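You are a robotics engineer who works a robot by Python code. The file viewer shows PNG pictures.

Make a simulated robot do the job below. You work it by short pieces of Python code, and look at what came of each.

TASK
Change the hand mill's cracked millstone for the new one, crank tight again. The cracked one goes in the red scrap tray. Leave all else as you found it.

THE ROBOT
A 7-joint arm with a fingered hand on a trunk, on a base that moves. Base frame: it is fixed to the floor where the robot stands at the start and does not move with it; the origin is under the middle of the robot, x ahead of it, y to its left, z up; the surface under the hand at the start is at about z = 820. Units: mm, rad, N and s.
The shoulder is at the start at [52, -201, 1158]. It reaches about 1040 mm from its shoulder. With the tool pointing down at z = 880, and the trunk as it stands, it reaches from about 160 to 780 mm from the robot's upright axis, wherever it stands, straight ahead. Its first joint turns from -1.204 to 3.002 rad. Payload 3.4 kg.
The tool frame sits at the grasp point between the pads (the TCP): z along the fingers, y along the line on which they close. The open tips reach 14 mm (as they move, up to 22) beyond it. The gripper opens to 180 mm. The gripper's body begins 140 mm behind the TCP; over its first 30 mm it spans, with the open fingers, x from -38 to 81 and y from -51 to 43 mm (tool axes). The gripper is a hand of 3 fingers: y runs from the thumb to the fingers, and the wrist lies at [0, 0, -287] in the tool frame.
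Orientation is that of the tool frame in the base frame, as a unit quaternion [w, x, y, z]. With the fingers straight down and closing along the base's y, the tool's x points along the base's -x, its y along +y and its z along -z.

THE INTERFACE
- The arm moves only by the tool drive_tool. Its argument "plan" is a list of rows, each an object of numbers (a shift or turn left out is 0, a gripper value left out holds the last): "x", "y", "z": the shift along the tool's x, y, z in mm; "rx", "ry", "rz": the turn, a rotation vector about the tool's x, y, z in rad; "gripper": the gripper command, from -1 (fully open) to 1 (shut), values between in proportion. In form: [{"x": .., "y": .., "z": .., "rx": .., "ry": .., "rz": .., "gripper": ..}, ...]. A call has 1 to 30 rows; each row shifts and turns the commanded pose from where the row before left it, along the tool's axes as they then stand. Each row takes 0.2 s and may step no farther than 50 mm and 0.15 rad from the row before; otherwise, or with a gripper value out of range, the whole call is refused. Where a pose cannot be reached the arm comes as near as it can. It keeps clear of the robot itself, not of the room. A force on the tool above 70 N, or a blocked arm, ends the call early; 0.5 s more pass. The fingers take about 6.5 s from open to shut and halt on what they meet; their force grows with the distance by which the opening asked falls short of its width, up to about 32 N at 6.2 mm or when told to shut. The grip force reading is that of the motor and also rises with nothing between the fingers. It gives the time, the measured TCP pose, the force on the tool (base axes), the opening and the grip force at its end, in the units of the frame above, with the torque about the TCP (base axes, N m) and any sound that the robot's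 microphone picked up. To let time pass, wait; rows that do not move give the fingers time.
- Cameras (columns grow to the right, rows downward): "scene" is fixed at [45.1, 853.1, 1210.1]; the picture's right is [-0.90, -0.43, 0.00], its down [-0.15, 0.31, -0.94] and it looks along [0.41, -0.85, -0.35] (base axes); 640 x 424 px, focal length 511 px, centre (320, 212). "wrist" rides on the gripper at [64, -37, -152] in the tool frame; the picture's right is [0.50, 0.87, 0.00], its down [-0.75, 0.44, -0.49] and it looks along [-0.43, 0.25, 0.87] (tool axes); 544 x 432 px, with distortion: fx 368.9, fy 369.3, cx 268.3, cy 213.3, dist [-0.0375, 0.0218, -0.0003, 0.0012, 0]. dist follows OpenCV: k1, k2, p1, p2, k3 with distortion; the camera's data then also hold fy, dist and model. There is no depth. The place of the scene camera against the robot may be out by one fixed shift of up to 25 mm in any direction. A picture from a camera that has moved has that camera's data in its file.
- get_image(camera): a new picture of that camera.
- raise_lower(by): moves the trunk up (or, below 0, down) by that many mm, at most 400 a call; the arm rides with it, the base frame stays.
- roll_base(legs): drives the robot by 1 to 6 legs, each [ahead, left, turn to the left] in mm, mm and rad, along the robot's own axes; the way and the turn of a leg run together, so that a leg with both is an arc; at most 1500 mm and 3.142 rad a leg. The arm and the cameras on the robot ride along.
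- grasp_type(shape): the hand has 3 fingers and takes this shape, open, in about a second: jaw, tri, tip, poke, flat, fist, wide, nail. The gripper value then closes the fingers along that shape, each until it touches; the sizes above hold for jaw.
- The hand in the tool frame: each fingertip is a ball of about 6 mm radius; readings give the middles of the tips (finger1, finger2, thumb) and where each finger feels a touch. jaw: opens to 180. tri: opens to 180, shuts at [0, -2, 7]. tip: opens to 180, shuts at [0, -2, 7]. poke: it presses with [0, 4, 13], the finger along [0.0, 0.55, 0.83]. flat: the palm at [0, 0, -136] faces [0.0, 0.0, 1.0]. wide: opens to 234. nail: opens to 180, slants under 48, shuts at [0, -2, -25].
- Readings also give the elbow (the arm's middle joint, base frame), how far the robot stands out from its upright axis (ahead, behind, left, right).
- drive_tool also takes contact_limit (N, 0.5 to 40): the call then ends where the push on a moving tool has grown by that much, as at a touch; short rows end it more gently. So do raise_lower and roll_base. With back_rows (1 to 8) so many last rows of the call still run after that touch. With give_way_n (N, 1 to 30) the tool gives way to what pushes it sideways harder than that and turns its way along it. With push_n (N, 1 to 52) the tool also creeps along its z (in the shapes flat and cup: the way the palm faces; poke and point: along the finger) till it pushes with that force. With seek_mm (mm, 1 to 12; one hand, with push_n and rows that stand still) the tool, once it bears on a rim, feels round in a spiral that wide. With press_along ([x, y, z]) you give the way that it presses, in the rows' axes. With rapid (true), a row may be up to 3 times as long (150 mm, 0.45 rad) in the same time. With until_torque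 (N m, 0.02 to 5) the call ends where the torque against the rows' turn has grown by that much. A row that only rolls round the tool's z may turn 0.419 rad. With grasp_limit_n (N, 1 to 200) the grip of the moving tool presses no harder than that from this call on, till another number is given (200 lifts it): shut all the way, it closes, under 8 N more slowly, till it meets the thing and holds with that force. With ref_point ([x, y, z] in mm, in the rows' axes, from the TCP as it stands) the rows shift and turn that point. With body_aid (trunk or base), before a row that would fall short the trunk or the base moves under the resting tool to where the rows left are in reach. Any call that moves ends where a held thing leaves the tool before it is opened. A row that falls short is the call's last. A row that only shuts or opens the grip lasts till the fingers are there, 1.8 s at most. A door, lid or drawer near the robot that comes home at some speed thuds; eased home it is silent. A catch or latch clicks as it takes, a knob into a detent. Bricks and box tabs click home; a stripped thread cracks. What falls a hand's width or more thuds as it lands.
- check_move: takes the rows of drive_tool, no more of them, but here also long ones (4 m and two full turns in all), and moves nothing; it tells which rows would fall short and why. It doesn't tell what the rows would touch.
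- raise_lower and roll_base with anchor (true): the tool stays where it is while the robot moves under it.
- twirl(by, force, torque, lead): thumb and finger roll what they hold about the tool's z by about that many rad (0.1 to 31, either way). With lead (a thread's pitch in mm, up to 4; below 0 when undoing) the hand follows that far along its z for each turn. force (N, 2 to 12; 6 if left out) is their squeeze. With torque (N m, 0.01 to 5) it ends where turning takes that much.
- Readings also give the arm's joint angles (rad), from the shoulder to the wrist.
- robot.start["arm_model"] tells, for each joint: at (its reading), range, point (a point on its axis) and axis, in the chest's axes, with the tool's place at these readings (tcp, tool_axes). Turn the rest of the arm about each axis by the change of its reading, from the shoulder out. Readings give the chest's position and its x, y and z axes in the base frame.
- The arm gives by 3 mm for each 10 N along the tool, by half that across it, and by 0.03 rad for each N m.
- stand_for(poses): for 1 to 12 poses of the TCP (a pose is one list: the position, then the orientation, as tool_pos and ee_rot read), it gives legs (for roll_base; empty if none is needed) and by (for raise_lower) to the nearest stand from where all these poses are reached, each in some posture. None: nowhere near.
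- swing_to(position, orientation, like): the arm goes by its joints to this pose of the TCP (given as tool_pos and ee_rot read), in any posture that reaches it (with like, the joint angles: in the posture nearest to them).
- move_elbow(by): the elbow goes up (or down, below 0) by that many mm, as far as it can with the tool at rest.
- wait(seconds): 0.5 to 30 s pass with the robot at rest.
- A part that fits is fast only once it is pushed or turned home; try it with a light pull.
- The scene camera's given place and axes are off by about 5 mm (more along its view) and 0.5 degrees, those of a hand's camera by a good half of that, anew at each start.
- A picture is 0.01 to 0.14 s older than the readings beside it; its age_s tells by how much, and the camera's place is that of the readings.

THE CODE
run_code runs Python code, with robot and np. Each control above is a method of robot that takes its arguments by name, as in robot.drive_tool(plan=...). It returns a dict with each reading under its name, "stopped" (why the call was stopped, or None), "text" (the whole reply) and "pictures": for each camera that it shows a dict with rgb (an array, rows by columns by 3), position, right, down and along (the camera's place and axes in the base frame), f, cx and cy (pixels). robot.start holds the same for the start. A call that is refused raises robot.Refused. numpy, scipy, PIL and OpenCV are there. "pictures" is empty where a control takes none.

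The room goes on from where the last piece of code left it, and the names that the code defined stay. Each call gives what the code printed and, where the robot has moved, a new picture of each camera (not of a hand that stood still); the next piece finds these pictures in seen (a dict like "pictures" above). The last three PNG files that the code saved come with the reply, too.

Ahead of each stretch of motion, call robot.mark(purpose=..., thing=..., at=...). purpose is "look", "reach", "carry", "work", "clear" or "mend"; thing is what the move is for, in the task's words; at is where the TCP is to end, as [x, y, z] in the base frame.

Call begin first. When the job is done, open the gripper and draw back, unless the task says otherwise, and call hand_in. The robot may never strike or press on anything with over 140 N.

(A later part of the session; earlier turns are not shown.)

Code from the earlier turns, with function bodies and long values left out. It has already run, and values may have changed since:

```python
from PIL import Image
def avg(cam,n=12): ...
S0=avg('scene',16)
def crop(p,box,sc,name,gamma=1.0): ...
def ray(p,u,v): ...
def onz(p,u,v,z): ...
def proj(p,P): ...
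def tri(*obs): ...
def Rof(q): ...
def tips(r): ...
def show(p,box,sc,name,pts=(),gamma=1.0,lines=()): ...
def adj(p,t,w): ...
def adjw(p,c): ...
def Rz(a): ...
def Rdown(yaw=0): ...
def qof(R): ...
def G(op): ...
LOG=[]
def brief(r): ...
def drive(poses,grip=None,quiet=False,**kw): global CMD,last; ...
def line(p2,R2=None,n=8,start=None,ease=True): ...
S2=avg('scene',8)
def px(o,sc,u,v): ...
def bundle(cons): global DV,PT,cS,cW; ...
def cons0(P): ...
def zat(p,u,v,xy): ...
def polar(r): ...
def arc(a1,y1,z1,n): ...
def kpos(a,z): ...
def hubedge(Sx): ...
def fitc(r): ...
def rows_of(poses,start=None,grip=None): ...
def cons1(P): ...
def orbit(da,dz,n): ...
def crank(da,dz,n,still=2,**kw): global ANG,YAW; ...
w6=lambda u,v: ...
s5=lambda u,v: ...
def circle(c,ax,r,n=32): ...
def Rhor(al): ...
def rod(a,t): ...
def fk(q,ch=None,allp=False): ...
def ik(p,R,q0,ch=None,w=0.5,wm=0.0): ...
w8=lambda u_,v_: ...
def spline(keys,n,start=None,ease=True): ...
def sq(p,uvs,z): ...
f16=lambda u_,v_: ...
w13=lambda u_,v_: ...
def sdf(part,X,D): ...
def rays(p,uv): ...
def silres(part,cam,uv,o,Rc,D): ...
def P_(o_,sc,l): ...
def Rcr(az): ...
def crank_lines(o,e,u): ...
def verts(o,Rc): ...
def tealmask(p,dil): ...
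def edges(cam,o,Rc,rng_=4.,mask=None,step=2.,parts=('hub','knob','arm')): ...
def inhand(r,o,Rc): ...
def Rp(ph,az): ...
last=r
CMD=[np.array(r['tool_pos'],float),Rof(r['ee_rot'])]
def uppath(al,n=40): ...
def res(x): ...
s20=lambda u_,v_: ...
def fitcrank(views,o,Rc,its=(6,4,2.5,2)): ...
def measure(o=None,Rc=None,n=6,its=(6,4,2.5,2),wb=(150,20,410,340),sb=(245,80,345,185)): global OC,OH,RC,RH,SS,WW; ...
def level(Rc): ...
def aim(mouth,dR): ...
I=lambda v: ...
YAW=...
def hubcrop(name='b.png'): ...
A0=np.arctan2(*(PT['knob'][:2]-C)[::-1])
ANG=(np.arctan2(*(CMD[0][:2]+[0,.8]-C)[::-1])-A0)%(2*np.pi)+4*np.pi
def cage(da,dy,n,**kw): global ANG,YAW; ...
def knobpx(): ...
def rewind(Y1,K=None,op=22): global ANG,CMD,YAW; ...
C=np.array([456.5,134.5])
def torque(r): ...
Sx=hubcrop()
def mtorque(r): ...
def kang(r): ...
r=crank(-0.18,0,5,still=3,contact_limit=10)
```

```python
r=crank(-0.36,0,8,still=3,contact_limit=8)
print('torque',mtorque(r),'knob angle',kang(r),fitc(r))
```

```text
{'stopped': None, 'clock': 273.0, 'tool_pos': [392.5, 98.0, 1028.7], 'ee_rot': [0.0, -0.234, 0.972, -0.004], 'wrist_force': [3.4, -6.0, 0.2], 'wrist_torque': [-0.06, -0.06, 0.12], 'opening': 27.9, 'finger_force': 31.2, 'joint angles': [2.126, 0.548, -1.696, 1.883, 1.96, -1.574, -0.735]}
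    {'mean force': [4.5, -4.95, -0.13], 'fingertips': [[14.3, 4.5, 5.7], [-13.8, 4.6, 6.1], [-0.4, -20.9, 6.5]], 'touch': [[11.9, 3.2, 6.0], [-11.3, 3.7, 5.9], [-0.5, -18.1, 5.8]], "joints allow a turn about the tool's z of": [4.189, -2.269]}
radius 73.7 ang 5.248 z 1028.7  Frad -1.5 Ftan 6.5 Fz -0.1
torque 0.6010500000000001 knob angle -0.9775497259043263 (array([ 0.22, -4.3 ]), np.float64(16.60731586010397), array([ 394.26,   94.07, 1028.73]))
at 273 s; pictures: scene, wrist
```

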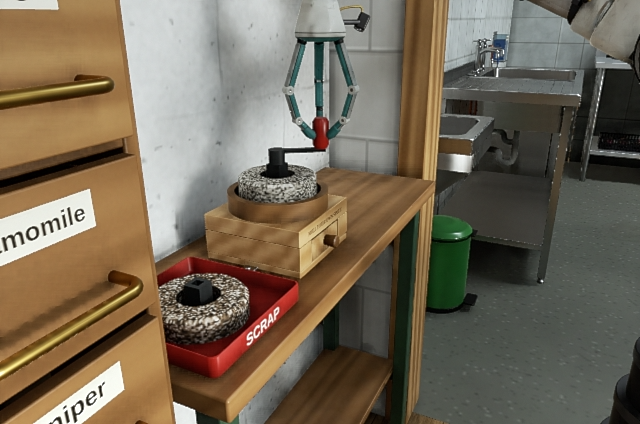

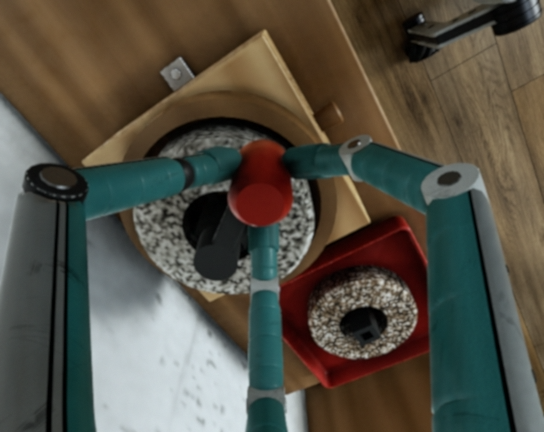

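```python
robot.mark(purpose='clear',thing='crank',at=[320,70,1130])
r=drive([tuple(CMD)],grip=G(52),quiet=True)
p0=CMD[0].copy()
ps=spline([(.45,p0+[0,-2,55],YAW),(1,[320,70,1130],YAW)],14)
ck=robot.check_move(plan=rows_of(ps))['text'];print(ck)
r=drive(ps,grip=G(130))
Sf=avg('scene',8)
crop(Sf,(140,95,420,385),2.5,'a.png',0.75);a=np.array(Image.open('a.png'));crop(S0,(140,95,420,385),2.5,'a.png',0.75);b=np.array(Image.open('a.png'));Image.fromarray(np.hstack([b,a])).save('a.png')
Sx=hubcrop();print(hubedge(Sx),hubedge(S2))
print([(r_['clock'],k,v) for r_ in LOG for k,v in r_.items() if 'sound' in k or 'hear' in k or 'micro' in k])
```

```text
every row is in reach
fingertips at the last pose, as now bent (base frame): [[288.0, 71.0, 1123.0], [338.0, 97.0, 1124.0], [335.0, 41.0, 1123.0]]
{'stopped': None, 'clock': 278.7, 'tool_pos': [318.6, 70.1, 1131.3], 'ee_rot': [0.001, -0.234, 0.972, -0.002], 'wrist_force': [0.6, -0.2, -0.4], 'wrist_torque': [-0.01, 0.01, 0.04], 'opening': 131.1, 'finger_force': 0.2, 'joint angles': [2.304, 0.653, -1.578, 1.976, 2.176, -1.717, -0.679]}
    {'fingertips': [[61.0, 36.1, 8.5], [-61.3, 37.0, 8.6], [-0.4, -70.6, 7.7]], "joints allow a turn about the tool's z of": [4.189, -2.443]}
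147.90062365811266 147.93821420812515
[]
at 279 s; pictures: scene, wrist, a.png, b.png
```

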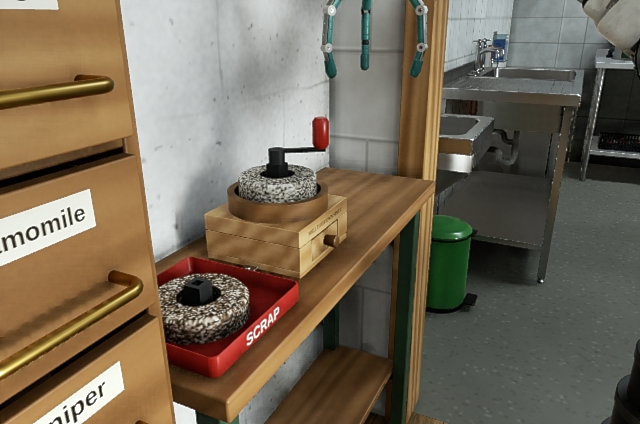

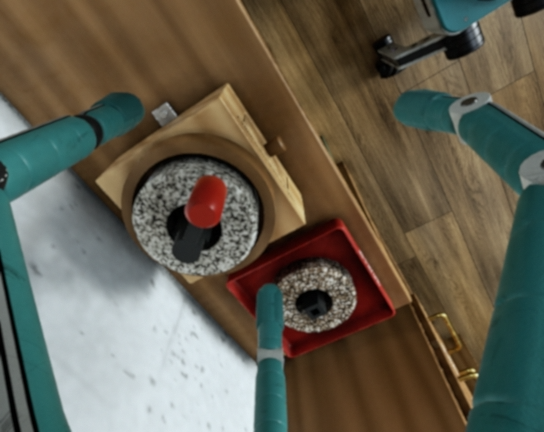

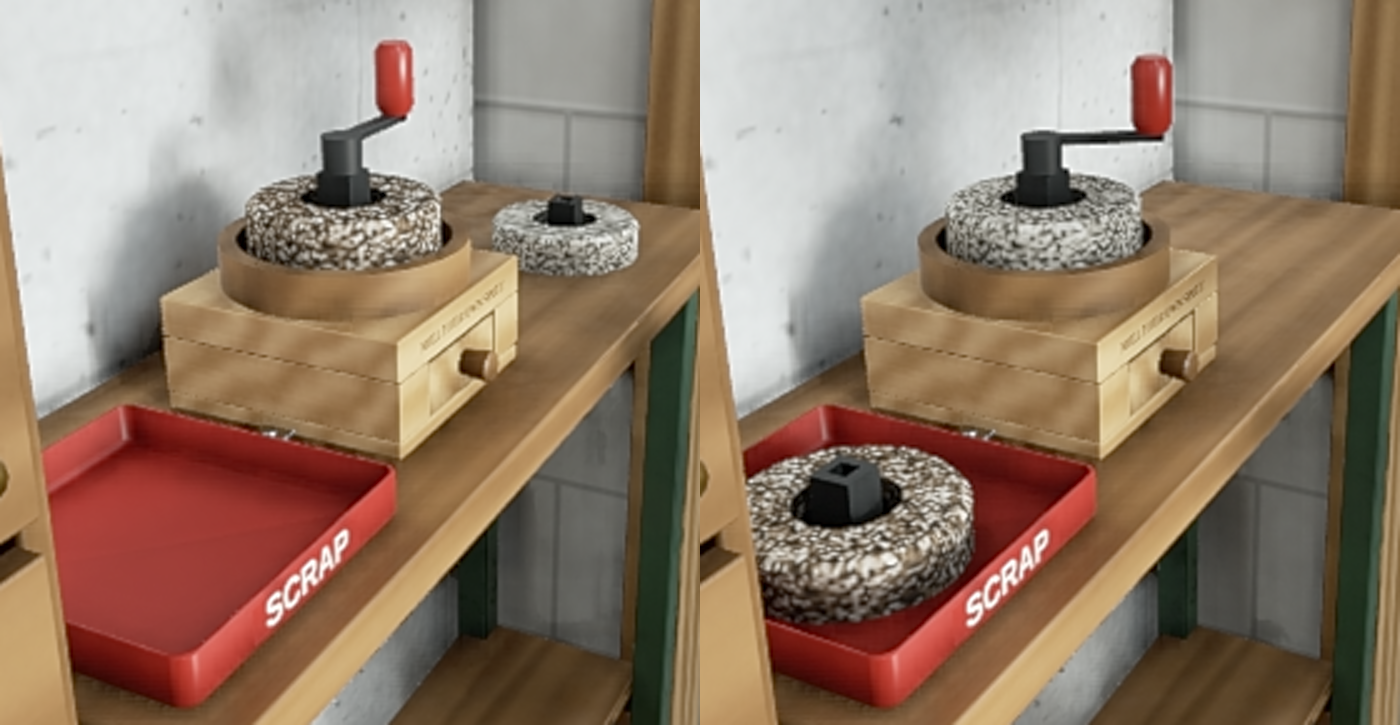

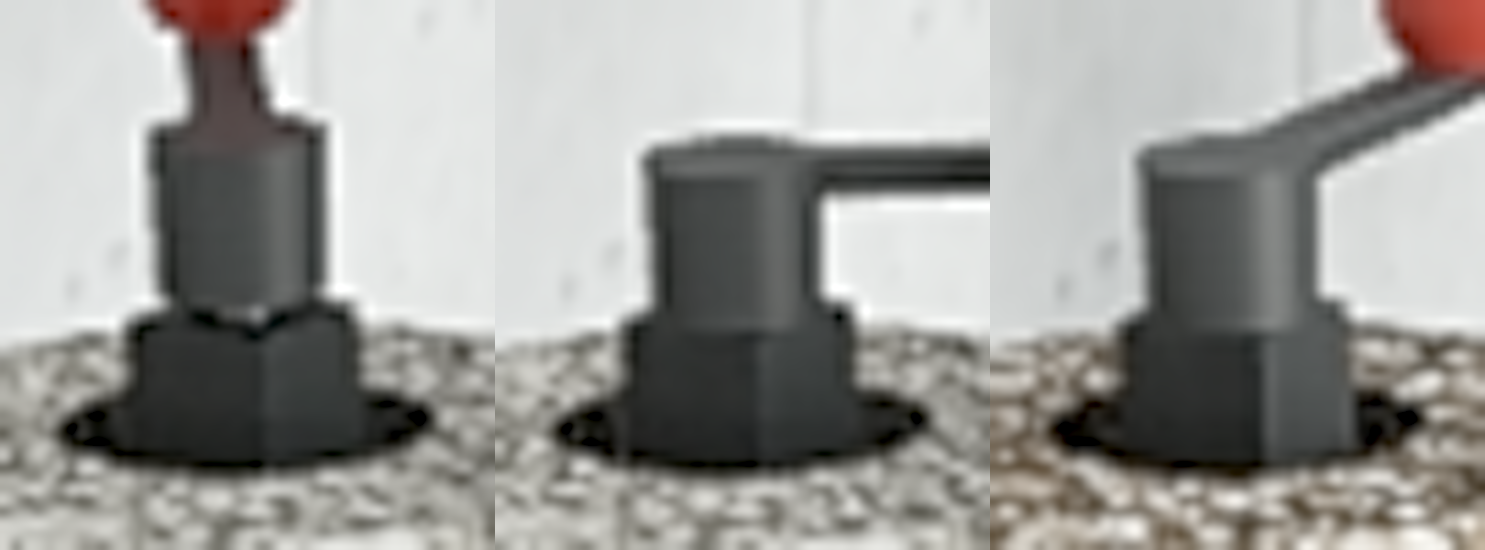

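Request:
hand_in()

```text
Handed in.
```

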